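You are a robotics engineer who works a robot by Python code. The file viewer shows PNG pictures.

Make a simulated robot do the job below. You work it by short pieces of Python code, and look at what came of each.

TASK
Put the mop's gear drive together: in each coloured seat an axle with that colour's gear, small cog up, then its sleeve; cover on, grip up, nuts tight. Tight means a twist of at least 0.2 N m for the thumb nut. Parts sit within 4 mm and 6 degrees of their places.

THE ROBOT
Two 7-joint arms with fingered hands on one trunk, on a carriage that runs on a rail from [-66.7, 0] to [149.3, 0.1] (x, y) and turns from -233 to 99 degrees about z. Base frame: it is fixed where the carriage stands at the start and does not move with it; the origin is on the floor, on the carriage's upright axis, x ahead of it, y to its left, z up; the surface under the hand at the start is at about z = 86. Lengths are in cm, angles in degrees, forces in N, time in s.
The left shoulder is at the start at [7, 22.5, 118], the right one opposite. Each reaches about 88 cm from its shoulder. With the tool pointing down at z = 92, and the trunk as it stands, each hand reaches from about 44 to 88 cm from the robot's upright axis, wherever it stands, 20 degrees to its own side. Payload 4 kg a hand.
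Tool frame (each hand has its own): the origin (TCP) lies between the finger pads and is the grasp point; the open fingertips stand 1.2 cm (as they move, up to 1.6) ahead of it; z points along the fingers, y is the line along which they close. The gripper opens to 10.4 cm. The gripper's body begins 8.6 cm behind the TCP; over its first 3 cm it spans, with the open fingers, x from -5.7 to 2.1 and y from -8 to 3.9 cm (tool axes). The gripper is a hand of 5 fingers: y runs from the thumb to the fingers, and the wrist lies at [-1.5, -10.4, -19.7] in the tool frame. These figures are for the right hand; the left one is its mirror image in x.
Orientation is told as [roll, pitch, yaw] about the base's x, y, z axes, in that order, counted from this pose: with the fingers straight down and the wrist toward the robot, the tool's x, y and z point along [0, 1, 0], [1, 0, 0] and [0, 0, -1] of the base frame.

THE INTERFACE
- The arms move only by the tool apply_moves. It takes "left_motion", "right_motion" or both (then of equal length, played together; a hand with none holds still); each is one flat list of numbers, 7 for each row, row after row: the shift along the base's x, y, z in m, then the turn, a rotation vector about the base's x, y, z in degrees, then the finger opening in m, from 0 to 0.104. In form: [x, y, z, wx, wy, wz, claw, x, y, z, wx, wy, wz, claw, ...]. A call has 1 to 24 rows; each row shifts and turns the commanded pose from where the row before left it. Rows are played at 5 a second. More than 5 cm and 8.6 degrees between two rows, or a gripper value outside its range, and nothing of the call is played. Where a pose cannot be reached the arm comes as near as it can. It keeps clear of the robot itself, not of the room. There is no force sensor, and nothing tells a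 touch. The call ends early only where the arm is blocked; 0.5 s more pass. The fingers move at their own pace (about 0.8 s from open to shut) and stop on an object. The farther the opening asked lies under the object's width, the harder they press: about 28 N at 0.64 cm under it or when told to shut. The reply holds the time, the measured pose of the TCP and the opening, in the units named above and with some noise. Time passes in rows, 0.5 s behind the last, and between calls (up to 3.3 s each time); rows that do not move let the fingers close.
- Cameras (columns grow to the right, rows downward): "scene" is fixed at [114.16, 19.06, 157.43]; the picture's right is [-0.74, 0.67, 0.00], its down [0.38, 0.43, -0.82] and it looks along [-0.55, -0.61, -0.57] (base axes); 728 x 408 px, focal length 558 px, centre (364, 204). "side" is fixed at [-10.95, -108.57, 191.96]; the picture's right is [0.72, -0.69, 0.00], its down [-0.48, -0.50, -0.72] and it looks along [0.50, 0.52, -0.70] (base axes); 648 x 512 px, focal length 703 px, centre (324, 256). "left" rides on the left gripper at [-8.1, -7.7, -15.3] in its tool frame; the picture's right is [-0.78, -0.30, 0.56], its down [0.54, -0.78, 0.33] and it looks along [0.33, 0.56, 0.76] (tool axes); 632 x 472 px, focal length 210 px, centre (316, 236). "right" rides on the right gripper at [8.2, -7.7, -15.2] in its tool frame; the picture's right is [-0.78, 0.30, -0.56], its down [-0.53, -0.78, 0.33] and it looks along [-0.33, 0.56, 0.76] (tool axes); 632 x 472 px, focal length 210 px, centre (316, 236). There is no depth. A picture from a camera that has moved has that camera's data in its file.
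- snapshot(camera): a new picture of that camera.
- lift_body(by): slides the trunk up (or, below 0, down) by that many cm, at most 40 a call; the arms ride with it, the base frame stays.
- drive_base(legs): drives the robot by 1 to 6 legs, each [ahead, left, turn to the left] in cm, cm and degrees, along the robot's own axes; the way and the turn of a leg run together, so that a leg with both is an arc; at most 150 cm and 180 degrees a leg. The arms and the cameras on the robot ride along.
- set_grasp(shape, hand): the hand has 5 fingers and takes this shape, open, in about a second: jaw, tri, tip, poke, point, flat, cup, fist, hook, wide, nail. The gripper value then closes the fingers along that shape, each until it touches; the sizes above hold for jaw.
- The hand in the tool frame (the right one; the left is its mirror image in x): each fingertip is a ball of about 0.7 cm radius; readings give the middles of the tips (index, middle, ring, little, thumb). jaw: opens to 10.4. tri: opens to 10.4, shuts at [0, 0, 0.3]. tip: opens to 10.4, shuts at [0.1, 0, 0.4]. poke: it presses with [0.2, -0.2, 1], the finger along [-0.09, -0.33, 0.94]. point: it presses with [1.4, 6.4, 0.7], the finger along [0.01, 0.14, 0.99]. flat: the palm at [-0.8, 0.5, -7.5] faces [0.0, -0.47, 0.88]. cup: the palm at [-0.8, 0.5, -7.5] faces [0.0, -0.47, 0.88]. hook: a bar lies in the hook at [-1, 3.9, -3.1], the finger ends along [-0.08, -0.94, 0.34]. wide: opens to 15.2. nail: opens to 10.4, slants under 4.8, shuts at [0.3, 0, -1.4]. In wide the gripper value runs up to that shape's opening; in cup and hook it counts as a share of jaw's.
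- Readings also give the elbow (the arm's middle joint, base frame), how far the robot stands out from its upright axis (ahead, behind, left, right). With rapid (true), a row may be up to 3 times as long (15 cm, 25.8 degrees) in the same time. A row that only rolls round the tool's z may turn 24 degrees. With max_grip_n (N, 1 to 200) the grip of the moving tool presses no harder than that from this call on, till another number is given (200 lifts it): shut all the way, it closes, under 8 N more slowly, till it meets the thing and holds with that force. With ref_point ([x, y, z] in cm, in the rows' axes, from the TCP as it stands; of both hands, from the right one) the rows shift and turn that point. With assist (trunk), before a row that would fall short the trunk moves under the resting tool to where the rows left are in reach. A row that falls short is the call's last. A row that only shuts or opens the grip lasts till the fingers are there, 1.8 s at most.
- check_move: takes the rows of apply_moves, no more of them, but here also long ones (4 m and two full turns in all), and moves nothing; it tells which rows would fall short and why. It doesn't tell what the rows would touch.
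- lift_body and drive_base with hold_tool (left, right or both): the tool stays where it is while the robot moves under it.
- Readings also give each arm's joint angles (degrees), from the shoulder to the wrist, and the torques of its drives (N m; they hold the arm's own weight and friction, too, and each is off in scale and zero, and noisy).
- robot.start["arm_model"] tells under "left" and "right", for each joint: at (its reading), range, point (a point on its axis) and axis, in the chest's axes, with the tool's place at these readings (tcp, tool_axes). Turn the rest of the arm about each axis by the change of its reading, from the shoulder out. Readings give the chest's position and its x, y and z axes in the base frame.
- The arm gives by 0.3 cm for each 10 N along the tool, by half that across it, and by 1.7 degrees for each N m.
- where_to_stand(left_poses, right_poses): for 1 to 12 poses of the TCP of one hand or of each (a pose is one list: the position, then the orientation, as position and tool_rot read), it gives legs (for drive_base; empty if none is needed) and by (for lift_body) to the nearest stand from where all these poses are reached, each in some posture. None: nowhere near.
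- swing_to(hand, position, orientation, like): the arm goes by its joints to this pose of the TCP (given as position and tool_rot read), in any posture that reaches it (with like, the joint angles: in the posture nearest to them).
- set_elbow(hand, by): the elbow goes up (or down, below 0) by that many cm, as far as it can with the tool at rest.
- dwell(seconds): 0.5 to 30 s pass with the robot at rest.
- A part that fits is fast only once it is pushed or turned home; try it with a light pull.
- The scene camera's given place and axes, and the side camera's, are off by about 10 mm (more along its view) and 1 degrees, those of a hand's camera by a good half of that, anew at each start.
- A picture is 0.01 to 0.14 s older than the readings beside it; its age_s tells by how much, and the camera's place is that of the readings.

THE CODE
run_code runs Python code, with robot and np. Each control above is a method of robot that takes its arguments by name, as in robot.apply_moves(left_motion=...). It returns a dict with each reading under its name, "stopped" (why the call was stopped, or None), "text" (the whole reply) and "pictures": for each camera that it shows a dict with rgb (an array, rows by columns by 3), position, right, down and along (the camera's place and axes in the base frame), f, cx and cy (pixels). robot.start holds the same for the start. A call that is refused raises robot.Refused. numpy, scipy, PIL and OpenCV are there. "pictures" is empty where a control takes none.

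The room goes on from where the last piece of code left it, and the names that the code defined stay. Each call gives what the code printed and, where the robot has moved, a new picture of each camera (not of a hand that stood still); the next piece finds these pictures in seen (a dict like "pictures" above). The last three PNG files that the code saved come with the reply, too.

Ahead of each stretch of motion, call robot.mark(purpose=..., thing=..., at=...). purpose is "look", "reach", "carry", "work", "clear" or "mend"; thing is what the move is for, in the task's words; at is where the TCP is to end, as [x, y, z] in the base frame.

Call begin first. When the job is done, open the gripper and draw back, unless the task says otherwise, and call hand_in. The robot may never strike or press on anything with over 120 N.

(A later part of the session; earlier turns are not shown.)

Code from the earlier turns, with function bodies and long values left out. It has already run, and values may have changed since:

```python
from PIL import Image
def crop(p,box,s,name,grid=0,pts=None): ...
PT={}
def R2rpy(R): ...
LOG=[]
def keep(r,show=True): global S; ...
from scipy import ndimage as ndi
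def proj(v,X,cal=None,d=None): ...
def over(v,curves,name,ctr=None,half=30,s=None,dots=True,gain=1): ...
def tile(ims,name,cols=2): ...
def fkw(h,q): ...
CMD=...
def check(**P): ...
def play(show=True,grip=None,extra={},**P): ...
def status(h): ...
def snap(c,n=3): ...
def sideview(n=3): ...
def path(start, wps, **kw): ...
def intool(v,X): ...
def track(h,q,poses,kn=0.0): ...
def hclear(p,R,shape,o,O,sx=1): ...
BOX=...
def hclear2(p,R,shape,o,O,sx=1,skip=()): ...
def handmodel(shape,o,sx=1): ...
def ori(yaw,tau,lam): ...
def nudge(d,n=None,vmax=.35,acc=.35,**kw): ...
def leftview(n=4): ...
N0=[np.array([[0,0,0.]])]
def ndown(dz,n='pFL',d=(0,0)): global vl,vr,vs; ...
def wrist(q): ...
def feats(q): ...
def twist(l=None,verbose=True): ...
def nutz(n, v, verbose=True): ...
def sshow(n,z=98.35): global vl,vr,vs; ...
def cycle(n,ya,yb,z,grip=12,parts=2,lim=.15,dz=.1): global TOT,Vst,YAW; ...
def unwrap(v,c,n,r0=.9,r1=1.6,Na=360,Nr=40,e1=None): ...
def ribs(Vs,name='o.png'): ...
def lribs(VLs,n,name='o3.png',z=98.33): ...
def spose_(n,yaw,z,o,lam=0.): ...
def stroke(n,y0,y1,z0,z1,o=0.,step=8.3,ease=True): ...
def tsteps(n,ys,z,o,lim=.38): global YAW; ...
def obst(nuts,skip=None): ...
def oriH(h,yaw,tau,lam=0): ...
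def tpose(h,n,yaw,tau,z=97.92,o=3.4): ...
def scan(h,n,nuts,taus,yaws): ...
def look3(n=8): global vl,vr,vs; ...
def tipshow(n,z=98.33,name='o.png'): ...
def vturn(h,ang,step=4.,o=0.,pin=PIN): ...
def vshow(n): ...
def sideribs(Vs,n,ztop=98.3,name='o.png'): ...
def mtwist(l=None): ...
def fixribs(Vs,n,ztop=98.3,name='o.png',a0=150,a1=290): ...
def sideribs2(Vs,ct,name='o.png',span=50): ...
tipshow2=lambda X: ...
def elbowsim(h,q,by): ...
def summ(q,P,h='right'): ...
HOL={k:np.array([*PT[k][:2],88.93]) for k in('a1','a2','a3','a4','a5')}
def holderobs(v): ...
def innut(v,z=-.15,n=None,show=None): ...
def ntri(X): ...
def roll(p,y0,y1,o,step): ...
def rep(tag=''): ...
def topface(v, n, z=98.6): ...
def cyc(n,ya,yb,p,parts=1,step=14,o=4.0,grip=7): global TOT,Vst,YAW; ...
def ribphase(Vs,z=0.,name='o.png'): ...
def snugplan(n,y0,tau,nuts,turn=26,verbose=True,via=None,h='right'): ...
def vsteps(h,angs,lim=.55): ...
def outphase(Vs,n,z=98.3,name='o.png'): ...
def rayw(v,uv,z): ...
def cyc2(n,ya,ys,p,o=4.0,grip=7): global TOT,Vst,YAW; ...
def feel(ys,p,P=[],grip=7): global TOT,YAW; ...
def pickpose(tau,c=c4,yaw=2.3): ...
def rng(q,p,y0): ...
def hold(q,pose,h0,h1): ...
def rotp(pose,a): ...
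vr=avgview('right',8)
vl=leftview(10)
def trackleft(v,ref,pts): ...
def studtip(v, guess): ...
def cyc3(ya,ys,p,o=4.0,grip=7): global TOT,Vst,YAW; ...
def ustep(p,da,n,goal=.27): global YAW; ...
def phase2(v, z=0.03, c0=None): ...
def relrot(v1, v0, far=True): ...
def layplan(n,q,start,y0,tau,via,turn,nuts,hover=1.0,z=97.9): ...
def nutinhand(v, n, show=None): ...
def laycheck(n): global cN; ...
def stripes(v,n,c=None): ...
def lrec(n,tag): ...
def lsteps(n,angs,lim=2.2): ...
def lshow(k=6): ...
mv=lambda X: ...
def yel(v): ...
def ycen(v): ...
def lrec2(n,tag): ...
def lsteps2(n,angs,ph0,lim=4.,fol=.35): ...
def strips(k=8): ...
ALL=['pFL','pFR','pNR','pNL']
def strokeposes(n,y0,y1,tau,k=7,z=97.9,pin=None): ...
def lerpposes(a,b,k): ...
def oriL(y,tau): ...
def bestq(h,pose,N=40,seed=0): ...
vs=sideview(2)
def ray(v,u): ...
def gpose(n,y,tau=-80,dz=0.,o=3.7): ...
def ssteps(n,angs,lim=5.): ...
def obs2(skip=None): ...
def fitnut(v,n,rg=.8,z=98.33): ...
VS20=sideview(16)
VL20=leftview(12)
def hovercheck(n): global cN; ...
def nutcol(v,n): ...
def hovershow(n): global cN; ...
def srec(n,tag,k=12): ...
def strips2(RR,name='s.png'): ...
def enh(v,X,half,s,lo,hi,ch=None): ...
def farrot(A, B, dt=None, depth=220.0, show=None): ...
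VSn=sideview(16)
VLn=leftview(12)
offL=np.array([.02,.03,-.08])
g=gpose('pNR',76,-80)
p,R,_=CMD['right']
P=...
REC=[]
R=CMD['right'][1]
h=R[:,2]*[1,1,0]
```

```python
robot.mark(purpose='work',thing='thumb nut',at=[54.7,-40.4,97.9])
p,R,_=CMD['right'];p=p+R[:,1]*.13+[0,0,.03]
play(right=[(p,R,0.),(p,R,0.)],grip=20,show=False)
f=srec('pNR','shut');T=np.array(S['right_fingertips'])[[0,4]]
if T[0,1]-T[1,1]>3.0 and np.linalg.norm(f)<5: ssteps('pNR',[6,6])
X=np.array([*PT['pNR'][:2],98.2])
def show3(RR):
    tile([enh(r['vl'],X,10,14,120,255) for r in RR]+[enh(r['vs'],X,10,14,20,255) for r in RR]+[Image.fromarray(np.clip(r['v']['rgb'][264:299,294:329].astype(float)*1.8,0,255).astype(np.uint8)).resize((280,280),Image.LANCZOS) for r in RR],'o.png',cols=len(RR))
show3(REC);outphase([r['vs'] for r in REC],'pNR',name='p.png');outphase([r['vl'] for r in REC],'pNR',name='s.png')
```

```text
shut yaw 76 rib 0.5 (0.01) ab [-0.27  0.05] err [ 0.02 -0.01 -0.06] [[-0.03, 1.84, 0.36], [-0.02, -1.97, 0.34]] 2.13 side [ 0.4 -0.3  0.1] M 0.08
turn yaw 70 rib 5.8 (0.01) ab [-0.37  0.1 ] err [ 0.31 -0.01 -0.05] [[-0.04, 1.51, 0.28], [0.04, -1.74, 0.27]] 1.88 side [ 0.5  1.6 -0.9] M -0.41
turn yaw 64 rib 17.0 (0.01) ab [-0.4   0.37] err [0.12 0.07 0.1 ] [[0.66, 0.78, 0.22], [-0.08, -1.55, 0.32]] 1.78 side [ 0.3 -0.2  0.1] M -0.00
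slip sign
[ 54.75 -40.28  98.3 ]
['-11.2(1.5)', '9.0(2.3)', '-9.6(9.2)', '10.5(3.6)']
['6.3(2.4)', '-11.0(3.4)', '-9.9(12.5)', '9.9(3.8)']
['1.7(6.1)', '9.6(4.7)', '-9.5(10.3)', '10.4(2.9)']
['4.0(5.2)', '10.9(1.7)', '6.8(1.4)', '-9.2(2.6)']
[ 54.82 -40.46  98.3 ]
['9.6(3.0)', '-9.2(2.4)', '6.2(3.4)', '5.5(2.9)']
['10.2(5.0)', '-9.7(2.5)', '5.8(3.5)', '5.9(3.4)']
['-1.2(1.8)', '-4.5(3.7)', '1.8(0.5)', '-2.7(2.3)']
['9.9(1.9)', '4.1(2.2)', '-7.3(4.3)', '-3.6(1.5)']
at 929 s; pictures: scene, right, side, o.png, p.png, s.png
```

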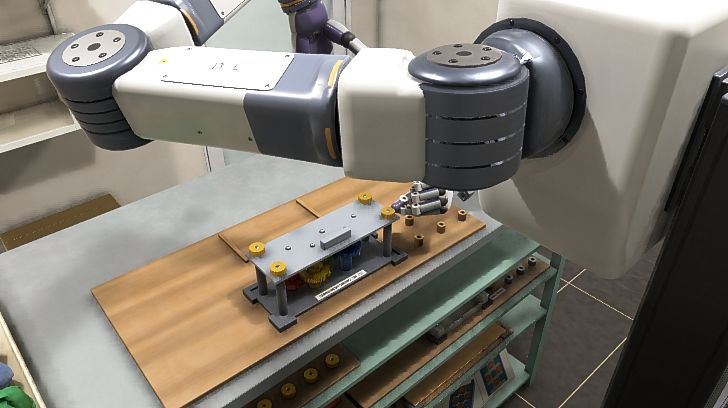

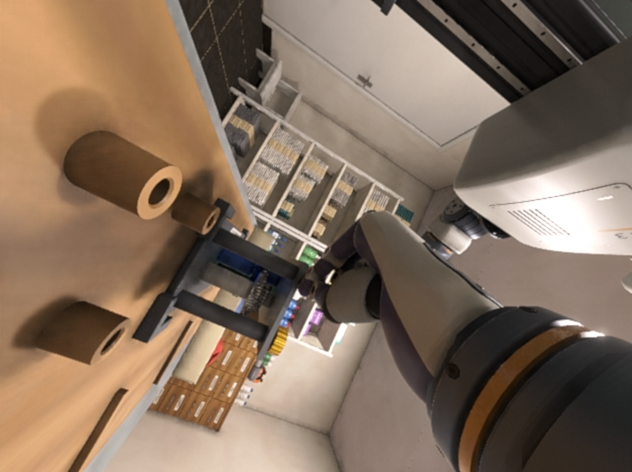

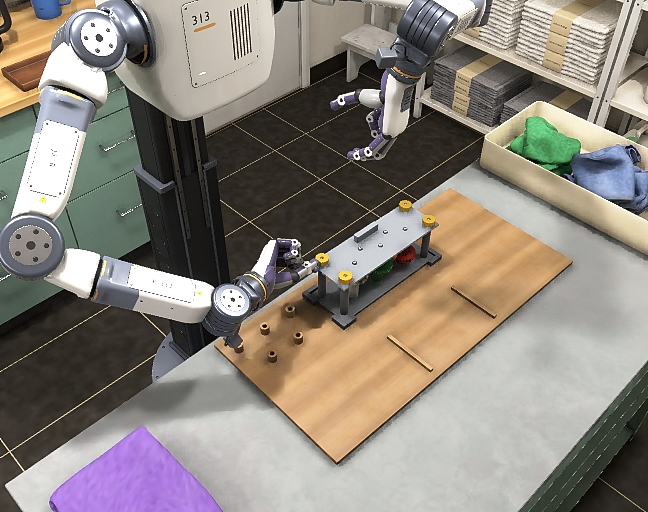

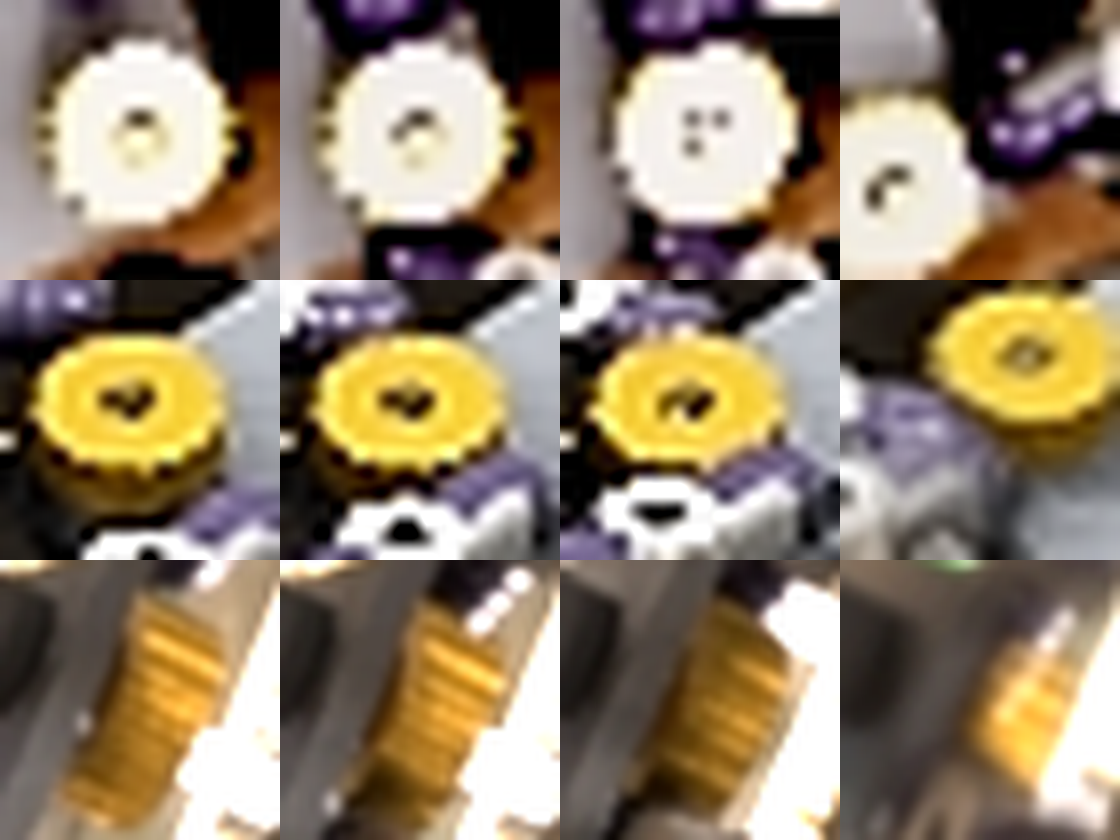

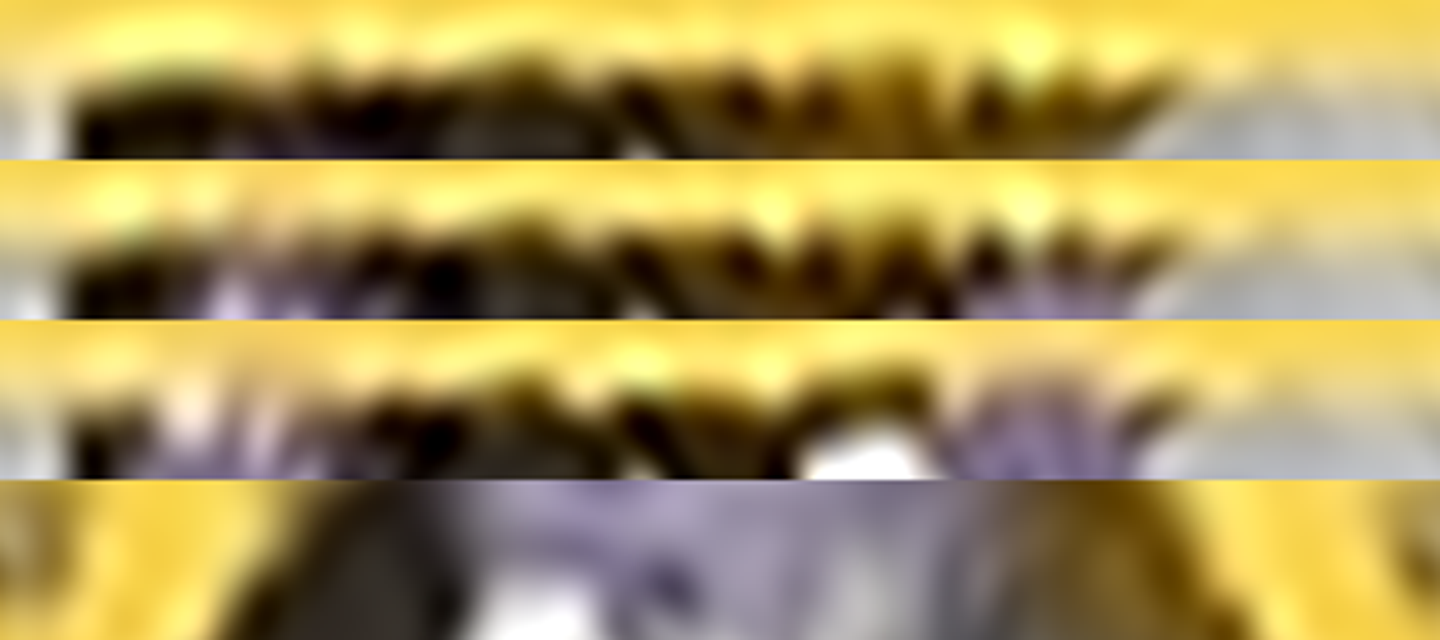

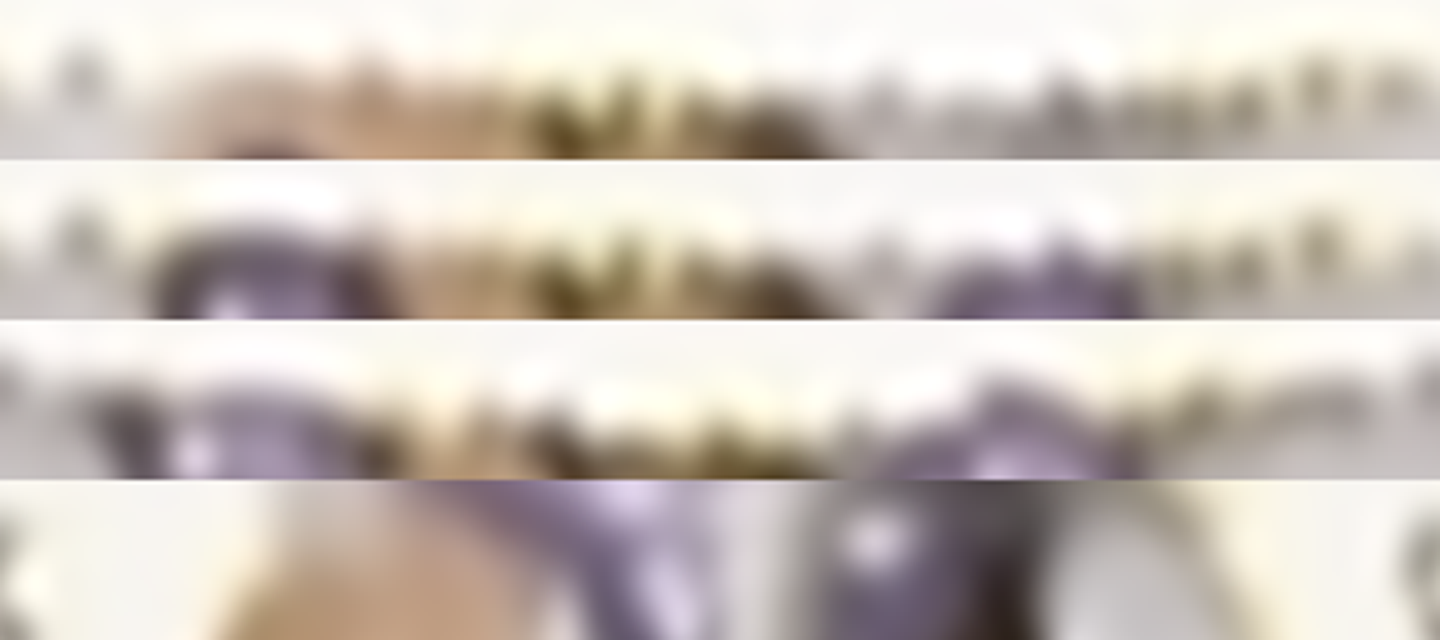

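```python
status('right');look3(10)
print([ (l['time_s'],l['right_opening'],l['stopped']) for l in LOG[-8:]])
sc=snap('scene',8) if True else None
for n in ALL: print(n,'side',fitnut(vs,n,2.0).round(2))
print('left',fitnut(vl,'pFR',2.).round(2),fitnut(vl,'pNR',2.).round(2))
X=np.array([55.,-40.4,97.5])
tile([over(vl,N0,None,ctr=X,half=40,s=8),over(vs,N0,None,ctr=X,half=40,s=8),crop(sc,(360,170,440,250),8,None),crop(vr['rgb'],(260,230,340,310),8,None),over(vs,N0,None,ctr=np.array([36,-40,91.]),half=40,s=8),crop(sc,(420,160,500,240),8,None)],'o.png',cols=3)
```

```text
t 926.1 right pos [ 54.78 -40.24  98.01] err [0.12 0.07 0.1 ] rot [-79.9, -0.5, 64.6] rerr [ 0.49 -0.13  0.6 ] open 1.78 
  tips [[0.66, 0.78, 0.22], [-0.9, -0.17, -5.88], [-2.48, -0.4, -6.6], [-3.8, -0.6, -6.98], [-0.08, -1.55, 0.32]] 
  q [36.3, 47.3, -77.1, 92.5, -28.9, 52.4, -19.0] tau [10.87, 6.5, 3.96, 3.34, 0.58, 0.27, -0.13]
tool [ 54.14 -40.55  97.76] [-79.95   0.02  63.85]
[(916.6, 1.73, None), (917.5, 2.07, None), (919.9, 3.64, None), (922.3, 3.64, None), (923.4, 3.64, None), (924.2, 2.13, None), (925.2, 1.88, None), (926.1, 1.78, None)]
pFL side [ 0.28 -0.98]
pFR side [1.24 0.2 ]
pNR side [1.48 0.26]
pNL side [ 1.32 -0.3 ]
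left [ 0.08 -0.06] [0.04 0.08]
at 929 s; pictures: o.png
```

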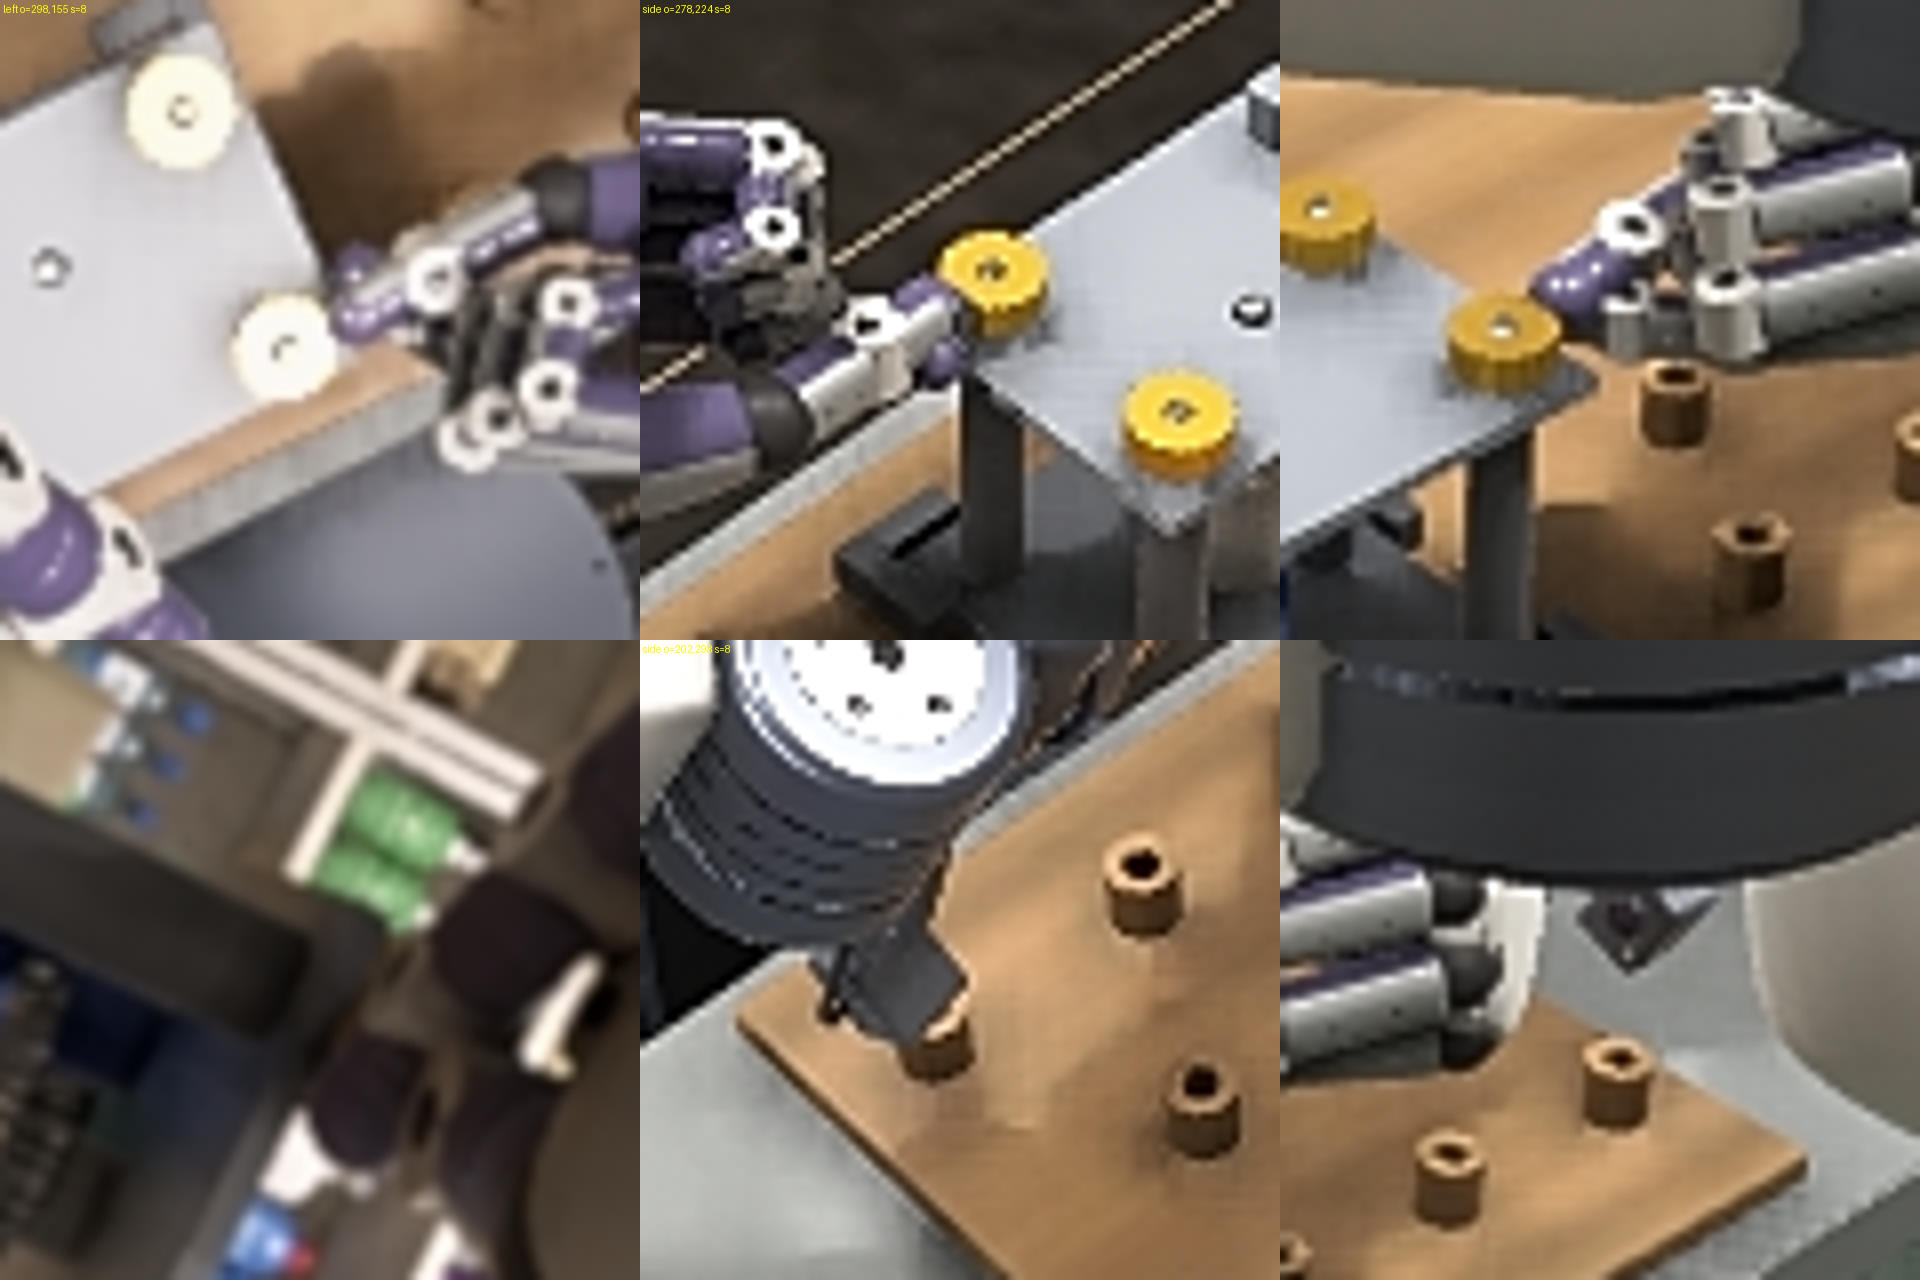

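```python
robot.mark(purpose='mend',thing='thumb nut',at=[53.,-39.8,100.])
p,R,_=CMD['right'];h=R[:,2]*[1,1,0];h/=np.linalg.norm(h)
P=[(p-.7*h,R,0.),(p-1.6*h,R,0.),(p-2.*h+[0,0,.5],R,3.7),(p-2.*h+[0,0,1.4],R,3.7),(p-1.8*h+[0,0,2.],R,3.7)]
play(right=P);look3(14)
def fitnut2(v,n,x0,rg=.6):
    old=PT[n];PT[n]=np.array(old,float)+[*x0,0];d=fitnut(v,n,rg)+x0;PT[n]=old;return d
for n,x0 in(('pFL',(1.2,-.4)),('pFR',(1.3,.2)),('pNR',(1.4,.2)),('pNL',(1.35,-.4))):
    print(n,'side',fitnut2(vs,n,np.array(x0)).round(2),'left',fitnut2(vl,n,np.array(x0)).round(2) if n in('pFR','pNR') else '')
sc=snap('scene',8)
tile([over(vl,N0,None,ctr=np.array([56.,-43,98]),half=45,s=7),over(vs,N0,None,ctr=np.array([66.,-43,95]),half=80,s=4),crop(sc,(240,170,420,335),4,None)],'o.png',cols=3)
```

```text
t 930.6 right pos [ 53.05 -39.54  99.91] err [ 0.01 -0.02 -0.  ] rot [-79.9, 0.0, 64.2] rerr [0.04 0.09 0.2 ] open 3.57 
  tips [[0.03, 2.44, 0.37], [-0.91, -0.39, -4.63], [-2.49, -0.71, -5.47], [-3.61, -0.79, -6.16], [-0.01, -2.79, 0.34]] 
  q [36.3, 51.7, -76.3, 97.4, -28.7, 51.7, -18.0] tau [10.86, 5.98, 4.96, 3.37, 0.95, 0.43, 0.1]
tool [ 53.06 -39.54  99.71] [-79.98   0.01  64.18]
pFL side [ 1.14 -0.18] left 
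pFR side [1.22 0.26] left [ 0.84 -0.5 ]
pNR side [1.46 0.36] left [ 1.4  -0.08]
pNL side [ 1.35 -0.28] left
at 931 s; pictures: scene, right, side
```

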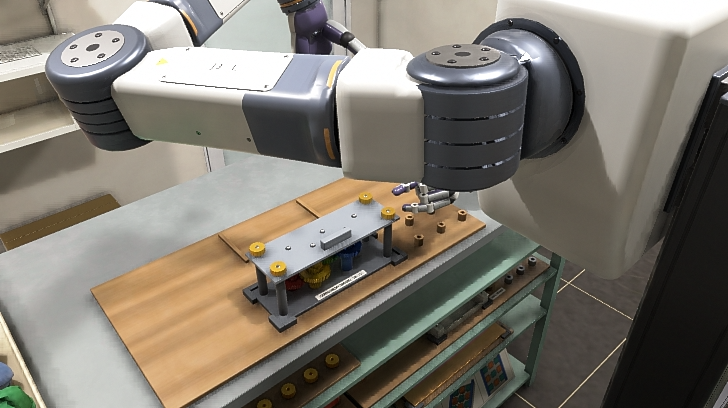

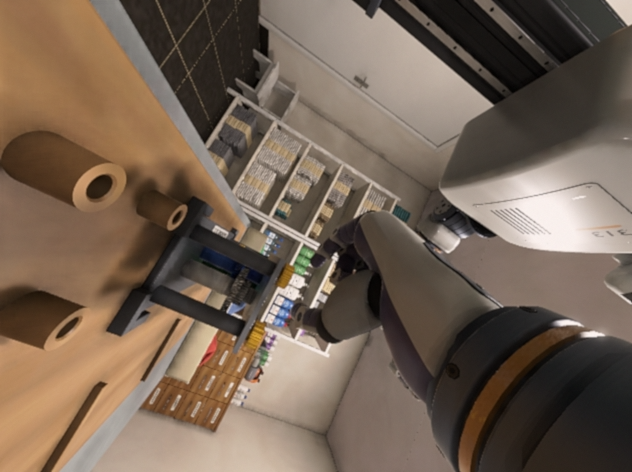

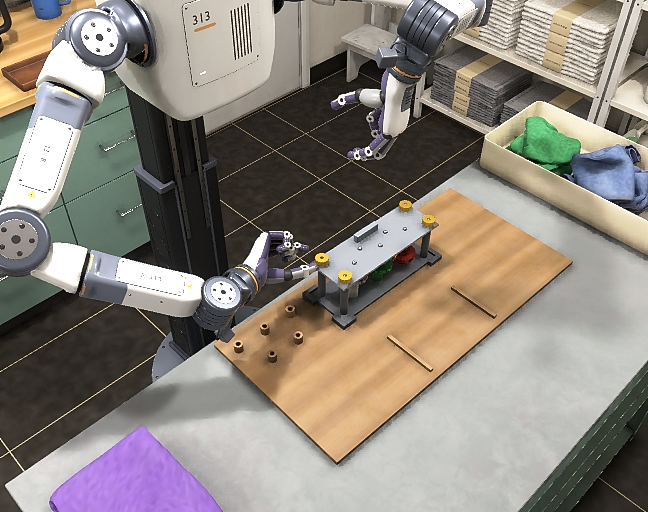

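```python
Xs=np.array([*PT['pNR'][:2],98.33])
tile([over(vl,N0,None,ctr=np.array([56.,-43,98]),half=40,s=7),over(vs,N0,None,ctr=np.array([57.,-43,97]),half=28,s=10),crop(sc,(350,170,420,240),8,None)],'o.png',cols=3)
def studpx(v,n,x0):
    # middle of the nut's top face by colour
    c=np.array([PT[n][0]+x0[0],PT[n][1]+x0[1],98.33]);a=v['rgb'].astype(float)
    for it in range(4):
        g=np.stack(np.meshgrid(np.arange(-1.7,1.71,.05),np.arange(-1.7,1.71,.05)),-1).reshape(-1,2);g=g[np.hypot(*g.T)<1.7];U=proj(v,c+np.c_[g,np.zeros(len(g))])
        I=np.stack([ndi.map_coordinates(a[...,k],[U[:,1]-.5,U[:,0]-.5],order=1) for k in range(3)],-1)
        w=np.clip((I[:,0]-190)/35,0,1)*np.clip((I[:,0]-I[:,2]-50)/60,0,1) if v['cam']=='side' else np.clip((I[:,1]-222)/15,0,1)
        w=np.maximum(w,np.hypot(*g.T)<.7);c[:2]+=(g*w[:,None]).sum(0)/w.sum()
    return c[:2]
X0={'pFL':(1.14,-.2),'pFR':(1.22,.26),'pNR':(1.46,.3),'pNL':(1.35,-.28)}
for n in ALL:
    a,b=studpx(VS20,n,(0,0)),studpx(vs,n,X0[n]);print(n,'side before',a.round(2),'now',b.round(2),'shift',(b-a).round(2))
for n in('pFR','pNR'):
    a,b=studpx(VL20,n,(0,0)),studpx(vl,n,X0[n]);print(n,'left before',a.round(2),'now',b.round(2),'shift',(b-a).round(2))
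print({n:PT[n] for n in ALL})
```

```text
pFL side before [ 78.57 -47.05] now [ 79.79 -47.42] shift [ 1.22 -0.37]
pFR side before [ 54.79 -46.72] now [ 55.97 -46.55] shift [1.17 0.17]
pNR side before [ 54.81 -40.17] now [ 56.13 -40.17] shift [1.32 0.  ]
pNL side before [ 78.44 -40.5 ] now [ 79.7  -40.89] shift [ 1.27 -0.39]
pFR left before [ 54.8  -46.87] now [ 55.98 -46.71] shift [1.18 0.16]
pNR left before [ 54.84 -40.47] now [ 56.2  -40.31] shift [1.36 0.16]
{'pFL': array([ 78.39, -47.  ,  98.5 ]), 'pFR': array([ 54.68, -46.82,  98.5 ]), 'pNR': array([ 54.72, -40.43,  98.5 ]), 'pNL': array([ 78.4 , -40.59,  98.5 ])}
at 931 s; pictures: o.png
```

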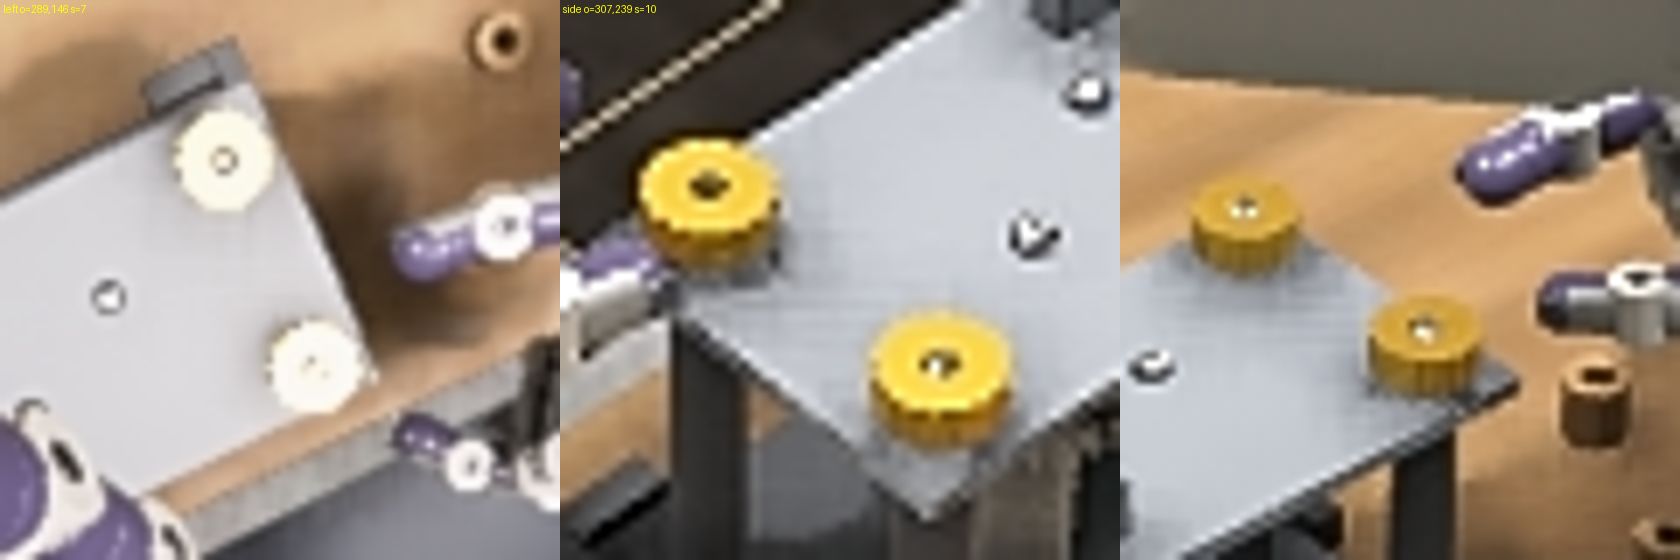

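```python
old=np.array([[78.39,-47.0],[54.74,-46.82],[54.78,-40.43],[78.40,-40.59]]);new=np.array([[79.58,-47.38],[55.92,-46.66],[56.12,-40.28],[79.72,-40.98]])
a,b=old-old.mean(0),new-new.mean(0);th=np.arctan2(np.cross(a,b).sum(),(a*b).sum());R2_=np.array([[np.cos(th),-np.sin(th)],[np.sin(th),np.cos(th)]]);mv=lambda x:(np.array(x[:2])-old.mean(0))@R2_.T+new.mean(0)
print(np.degrees(th),new.mean(0)-old.mean(0))
for n,o in zip(ALL,old): PT[n]=np.array([*mv(o),98.5])
for k in list(PT):
    if k not in ALL and (k[0] in 'sa') and len(k)==2: PT[k]=np.array([*mv(PT[k]),PT[k][2]])
for k in HOL: HOL[k]=np.array([*mv(HOL[k]),HOL[k][2]])
for k,(x0,x1,y0,y1,z) in list(BOX.items()):
    if k!='table':
        c=np.array([(x0+x1)/2 if k in('bar','brk1','brk2') else 57,(y0+y1)/2]);d=mv(c)-c;BOX[k]=(x0+d[0],x1+d[0],y0+d[1],y1+d[1],z)
print({n:PT[n].round(2) for n in ALL},BOX['bar'],BOX['cover'])
offL=np.array([.0,0,-.05]);ZP=97.85
def boxclear(p,R,o,k):
    X,rr=handmodel('tip',o,1);W=p+X@R.T;x0,x1,y0,y1,z_=BOX[k];D=np.stack([np.maximum(x0-W[:,0],W[:,0]-x1),np.maximum(y0-W[:,1],W[:,1]-y1),W[:,2]-z_],1)
    return round(float((np.linalg.norm(np.maximum(D,0),axis=1)+np.minimum(D.max(1),0)-rr).min()),2)
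for y in range(20,-66,-10):
    g=gpose('pNR',y,-80);print(y,'bar',boxclear(g[0]+offL,g[1],3.7,'bar'),'plate',boxclear(g[0]+offL,g[1],3.7,'plate'),hclear(g[0]+offL,g[1],'tip',3.7,obs2('pNR'),1)[:2])
print([ (round(l['time_s']),l['right_joint angles'],l['right_elbow']) for l in LOG if 862<l['time_s']<864])
for y0 in(8,0):
    g=gpose('pNR',y0,-80);p,R,_=CMD['right']
    P=path(CMD['right'],[(g[0]+[0,0,2.5],g[1],None),(g[0]+[0,0,1.3],g[1],None)],vmax=1.3,wmax=8.3,acc=.6,rnd=.5)
    T=[gpose('pNR',y,-80) for y in np.arange(y0,-45,-6)];Q=track('right',S['right_joint angles'],P+T)
    print(y0,len(P),min(hclear2(p+offL,R,'tip',o,obs2(),1)[:2] for p,R,o in P[1:]),Q[len(P)].round(),Q[-1].round(),np.abs(np.diff(Q,axis=0)).max().round(),fkw('right',Q[len(P)])[2][3].round(),check(right=P+T)[:200])
```

```text
-1.30830228203891 [ 1.26 -0.11]
{'pFL': array([ 79.57, -47.38,  98.5 ]), 'pFR': array([ 55.93, -46.66,  98.5 ]), 'pNR': array([ 56.12, -40.28,  98.5 ]), 'pNL': array([ 79.73, -40.98,  98.5 ])} (np.float64(64.92507744116226), np.float64(70.92507744116226), np.float64(-41.46628536276415), np.float64(-40.266285362764144), 98.5) (np.float64(54.35965426225139), np.float64(81.35965426225138), np.float64(-48.446320711461595), np.float64(-38.79632071146159), 97.0)
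20 bar 5.51 plate 9.18 (1.59, 'pNR')
10 bar 5.18 plate 9.18 (1.59, 'pNR')
0 bar 4.86 plate 9.18 (1.59, 'pNR')
-10 bar 4.26 plate 9.18 (1.59, 'pNR')
-20 bar 3.57 plate 9.15 (1.59, 'pNR')
-30 bar 3.06 plate 9.15 (1.59, 'pNR')
-40 bar 2.55 plate 9.15 (1.59, 'pNR')
-50 bar 1.74 plate 9.15 (1.59, 'pNR')
-60 bar 0.75 plate 9.15 (1.49, 'xW')
[(862, [51.5, 35.0, -121.6, 115.3, -64.0, -58.4, 31.3], [37.99, -28.98, 118.29]), (864, [51.6, 35.5, -121.5, 115.5, -64.3, -58.3, 31.6], [37.7, -28.76, 118.43])]
8 10 (0.83, 'pNRn') [-14.  30. -42. 116. -28.  -5. -44.] [-44. -23. -14. 106. -29.  16. -96.] 18.0 [ 20.  -1. 107.] every row is in reach
right fingertips at the last pose, as now bent (base frame): [[57.8, -42.2, 98.0], [58.7, -36.6, 99.8], [58.8, -36.0, 101.5], [59.0, -35.6, 102.7], [53.9, -38.8, 98.0]]
0 11 (0.83, 'pNRn') [-21.  21. -37. 117. -33.  -7. -47.] [ -44.  -23.  -14.  105.  -24.   17. -102.] 19.0 [ 25.   3. 106.] every row is in reach
right fingertips at the last pose, as now bent (base frame): [[57.7, -42.3, 98.0], [58.8, -36.7, 99.8], [58.9, -36.1, 101.5], [59.2, -35.7, 102.7], [53.9, -38.7, 98.0]]
at 931 s; pictures: scene, side
```

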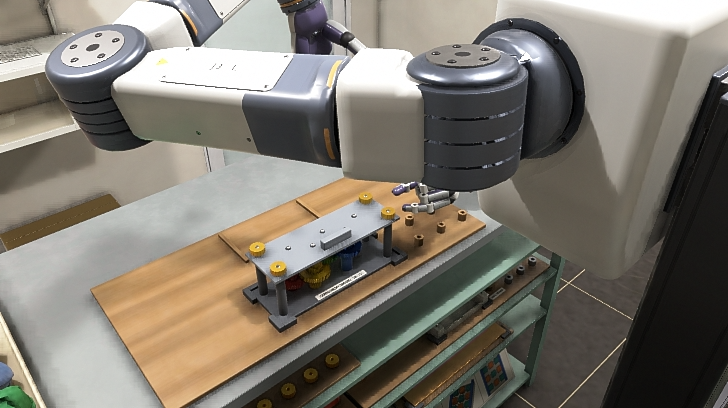

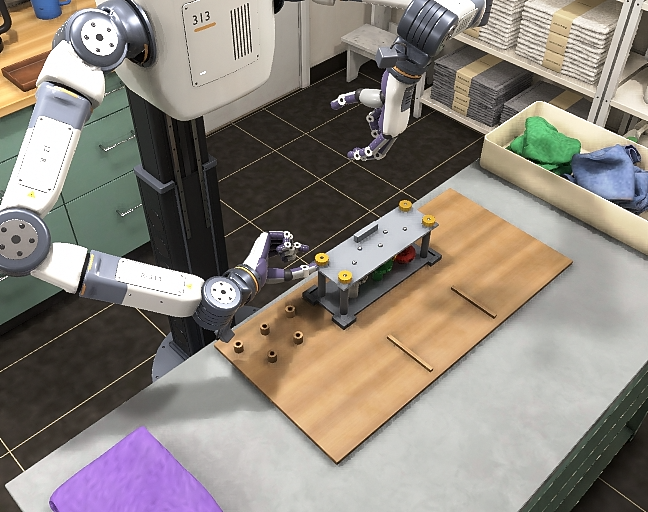

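```python
g=gpose('pNR',8,-80);p,R,_=CMD['right'];up=(p+[0,1,8],ori(50,-80,0),3.7);pre=(g[0]+[0,1,9],g[1],3.7)
P=path(CMD['right'],[(up[0],up[1],None)],vmax=3,wmax=8.3,acc=1.)
q0=track('right',S['right_joint angles'],P)[-1];q1=track('right',[51.5,35,-121.6,115.3,-64,-58.4,31.3],lerpposes(g,pre,5))[-1]
Q=np.linspace(q0,q1,21);W=[fkw('right',x) for x in Q];cl=min(hclear2(w[0],w[1],'tip',3.7,obs2(),1)[:2] for w in W)
print(q0.round(),q1.round(),cl,np.array([w[0] for w in W])[::4].round(1).tolist(),np.linalg.norm(W[-1][0]-pre[0]))
print(summ(q1,lerpposes(pre,g,5)+[gpose('pNR',y,-80) for y in np.arange(8,-51,-6)])[0])
if cl[0]>3:
    robot.mark(purpose='reach',thing='thumb nut',at=[56.1,-40.3,98.])
    play(right=P,show=False)
    r=keep(robot.swing_to(hand='right',position=pre[0].tolist(),orientation=R2rpy(pre[1]).tolist(),like=q1.tolist()),False);print(r['stopped'])
    CMD['right']=[pre[0].copy(),pre[1],3.7];status('right');print(S['right_elbow']);look3(10)
```

```text
[ 34.  63. -73. 120. -26.  29. -13.] [  59.   43. -121.  133.  -55.  -59.   21.] (4.72, 'pNRs') [[53.0, -38.5, 107.9], [55.5, -39.2, 105.2], [57.0, -39.6, 103.9], [57.6, -39.8, 103.8], [57.3, -39.7, 105.0], [56.1, -39.3, 107.0]] 3.8263897345803626e-14
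marg 8 min|j6| 58 end [  30.   11. -100.  101.  -53. -107.   14.] arm 8.8 maxstep 6
None
t 934.6 right pos [ 56.25 -39.3  107.05] err [0.13 0.02 0.01] rot [-79.7, 0.0, 8.0] rerr [0.3  0.04 0.  ] open 3.63 
  tips [[0.03, 2.44, 0.37], [-0.91, -0.39, -4.63], [-2.49, -0.71, -5.47], [-3.7, -0.76, -6.26], [-0.01, -2.79, 0.34]] 
  q [56.6, 44.1, -118.6, 133.1, -55.4, -57.6, 19.5] tau [10.28, 3.19, 3.66, 5.15, -0.38, -0.3, 0.14]
[13.39, -27.97, 122.32]
tool [ 56.18 -39.31 107.03] [-80.03  -0.01   7.9 ]
at 935 s; pictures: scene, right, side
```

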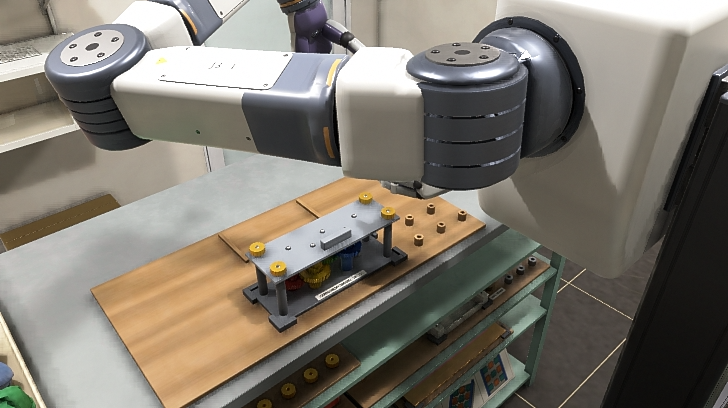

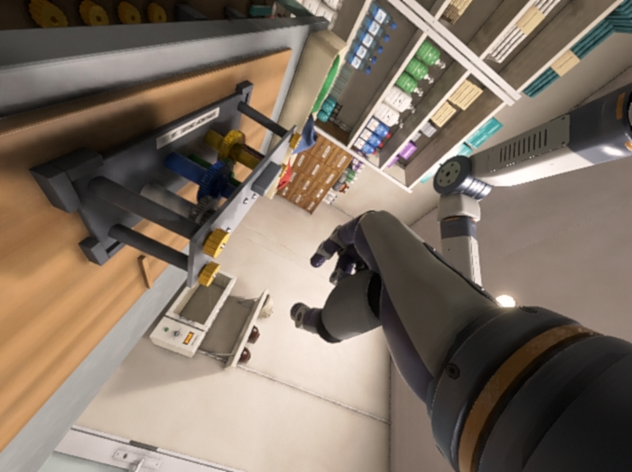

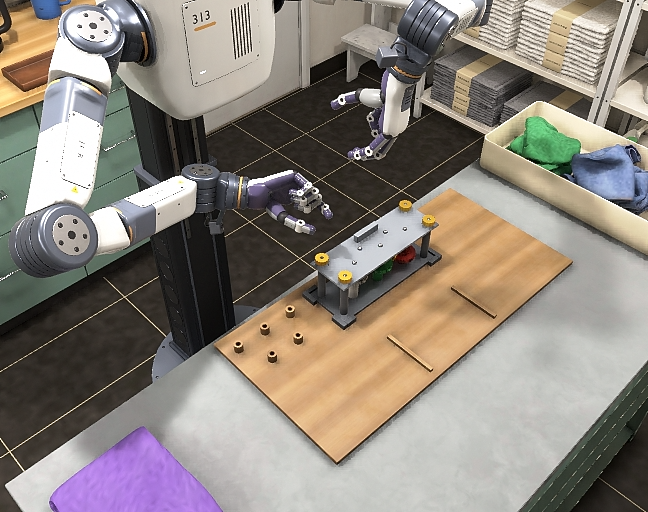

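```python
offL=np.array([.07,0,0.]);g=gpose('pNR',8,-80)
VS30=sideview(16);VL30=leftview(12);SC30=snap('scene',16)
P=path(CMD['right'],[(g[0]+[0,0,3.],g[1],None),(g[0]+[0,0,1.3],g[1],None)],vmax=2.5,wmax=8.3,acc=.7,rnd=1.)
play(right=P);look3(12);hovershow('pNR');print(intool(vr,nutinhand(vr,'pNR')).round(2))
```

```text
t 936.4 right pos [ 56.15 -40.33  99.23] err [ 0.1  -0.01 -0.06] rot [-79.8, 0.1, 8.1] rerr [0.18 0.13 0.1 ] open 3.63 
  tips [[0.03, 2.44, 0.37], [-0.91, -0.39, -4.63], [-2.49, -0.71, -5.47], [-3.7, -0.76, -6.26], [-0.01, -2.79, 0.34]] 
  q [50.8, 40.5, -119.7, 119.0, -65.9, -55.8, 30.3] tau [10.13, 1.95, 3.07, 4.48, -0.43, -0.38, 0.16]
tool [ 55.96 -40.32  98.9 ] [-79.96   0.05   7.99]
nut by camera [0.94 0.06 0.3 ] by readings [0.56 0.16 0.08]
[0.83 0.12 0.22]
at 936 s; pictures: scene, right, side, o.png
```

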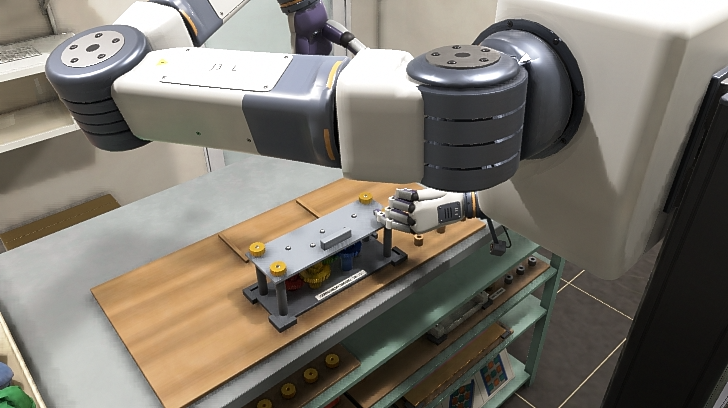

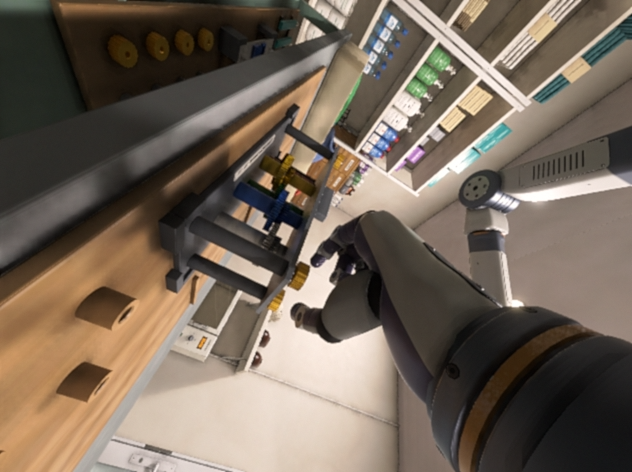

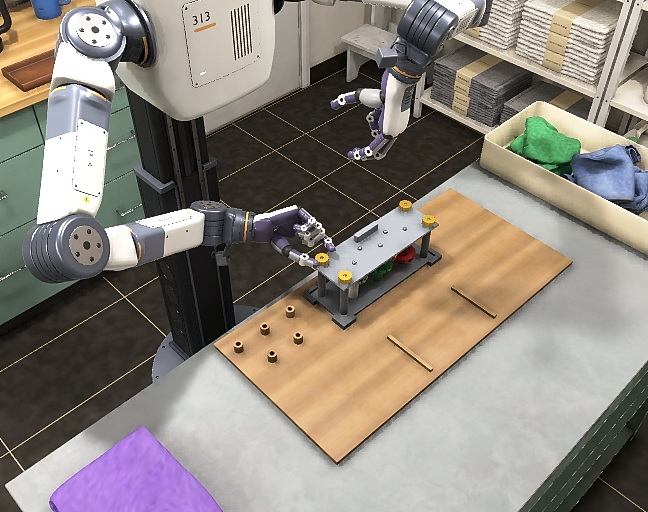

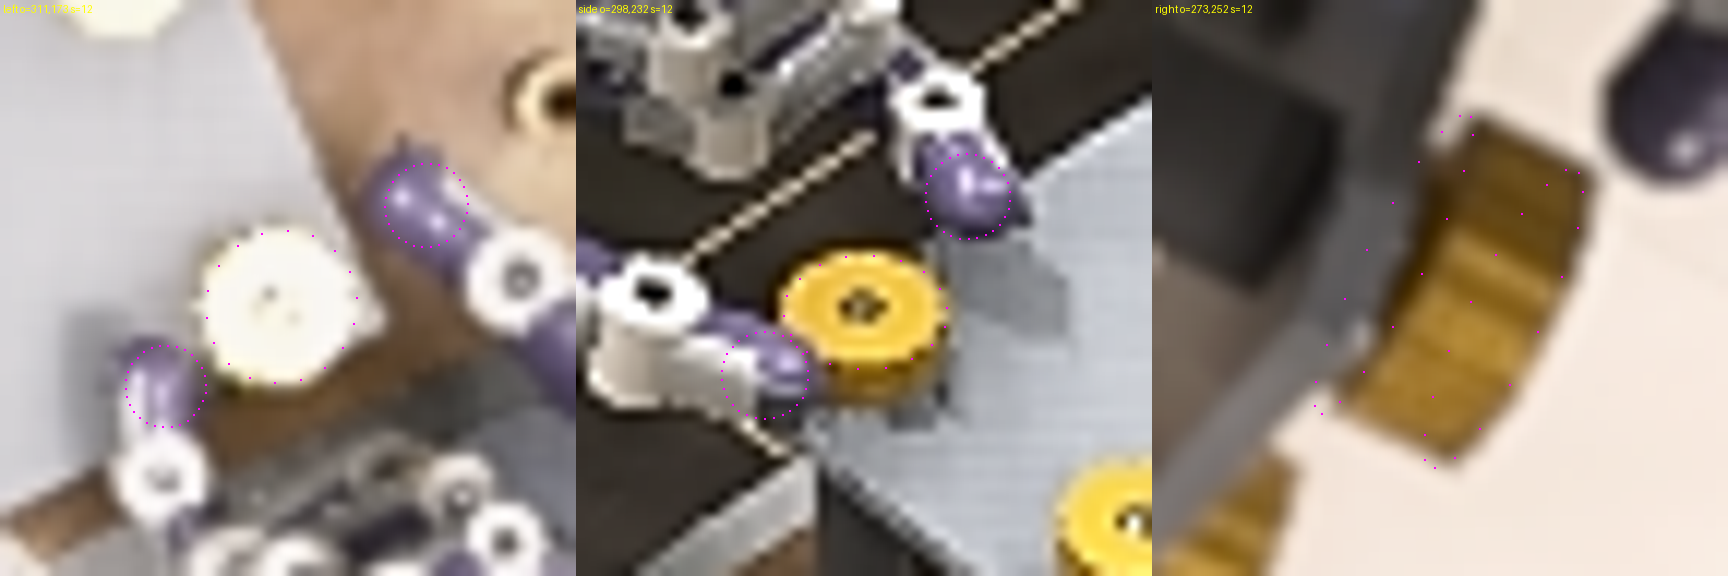

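```python
R=CMD['right'][1];h=R[:,2]*[1,1,0]
nudge(np.array([0,0,-1.22])+.16*h+R[:,1]*.12,vmax=.6,acc=.4,show=False)
REC3a=REC;REC=[]
f=srec('pNR','open',16);look3(8);hovershow('pNR');print(intool(vr,nutinhand(vr,'pNR')).round(2));strips(1)
```

```text
open yaw 8 rib 3.8 (0.08) ab [-0.28  0.02] err [0.02 0.07 0.07] [[0.03, 2.44, 0.37], [-0.01, -2.79, 0.34]] 3.63 side [-0.1  0.1 -0. ] M -0.02
tool [ 56.02 -40.47  97.91] [-79.98  -0.01   8.  ]
nut by camera [-0.28 -0.12 -0.08] by readings [-0.38  0.13 -0.24]
[-0.07 -0.03 -0.01]
at 937 s; pictures: scene, right, side, o.png, s.png
```

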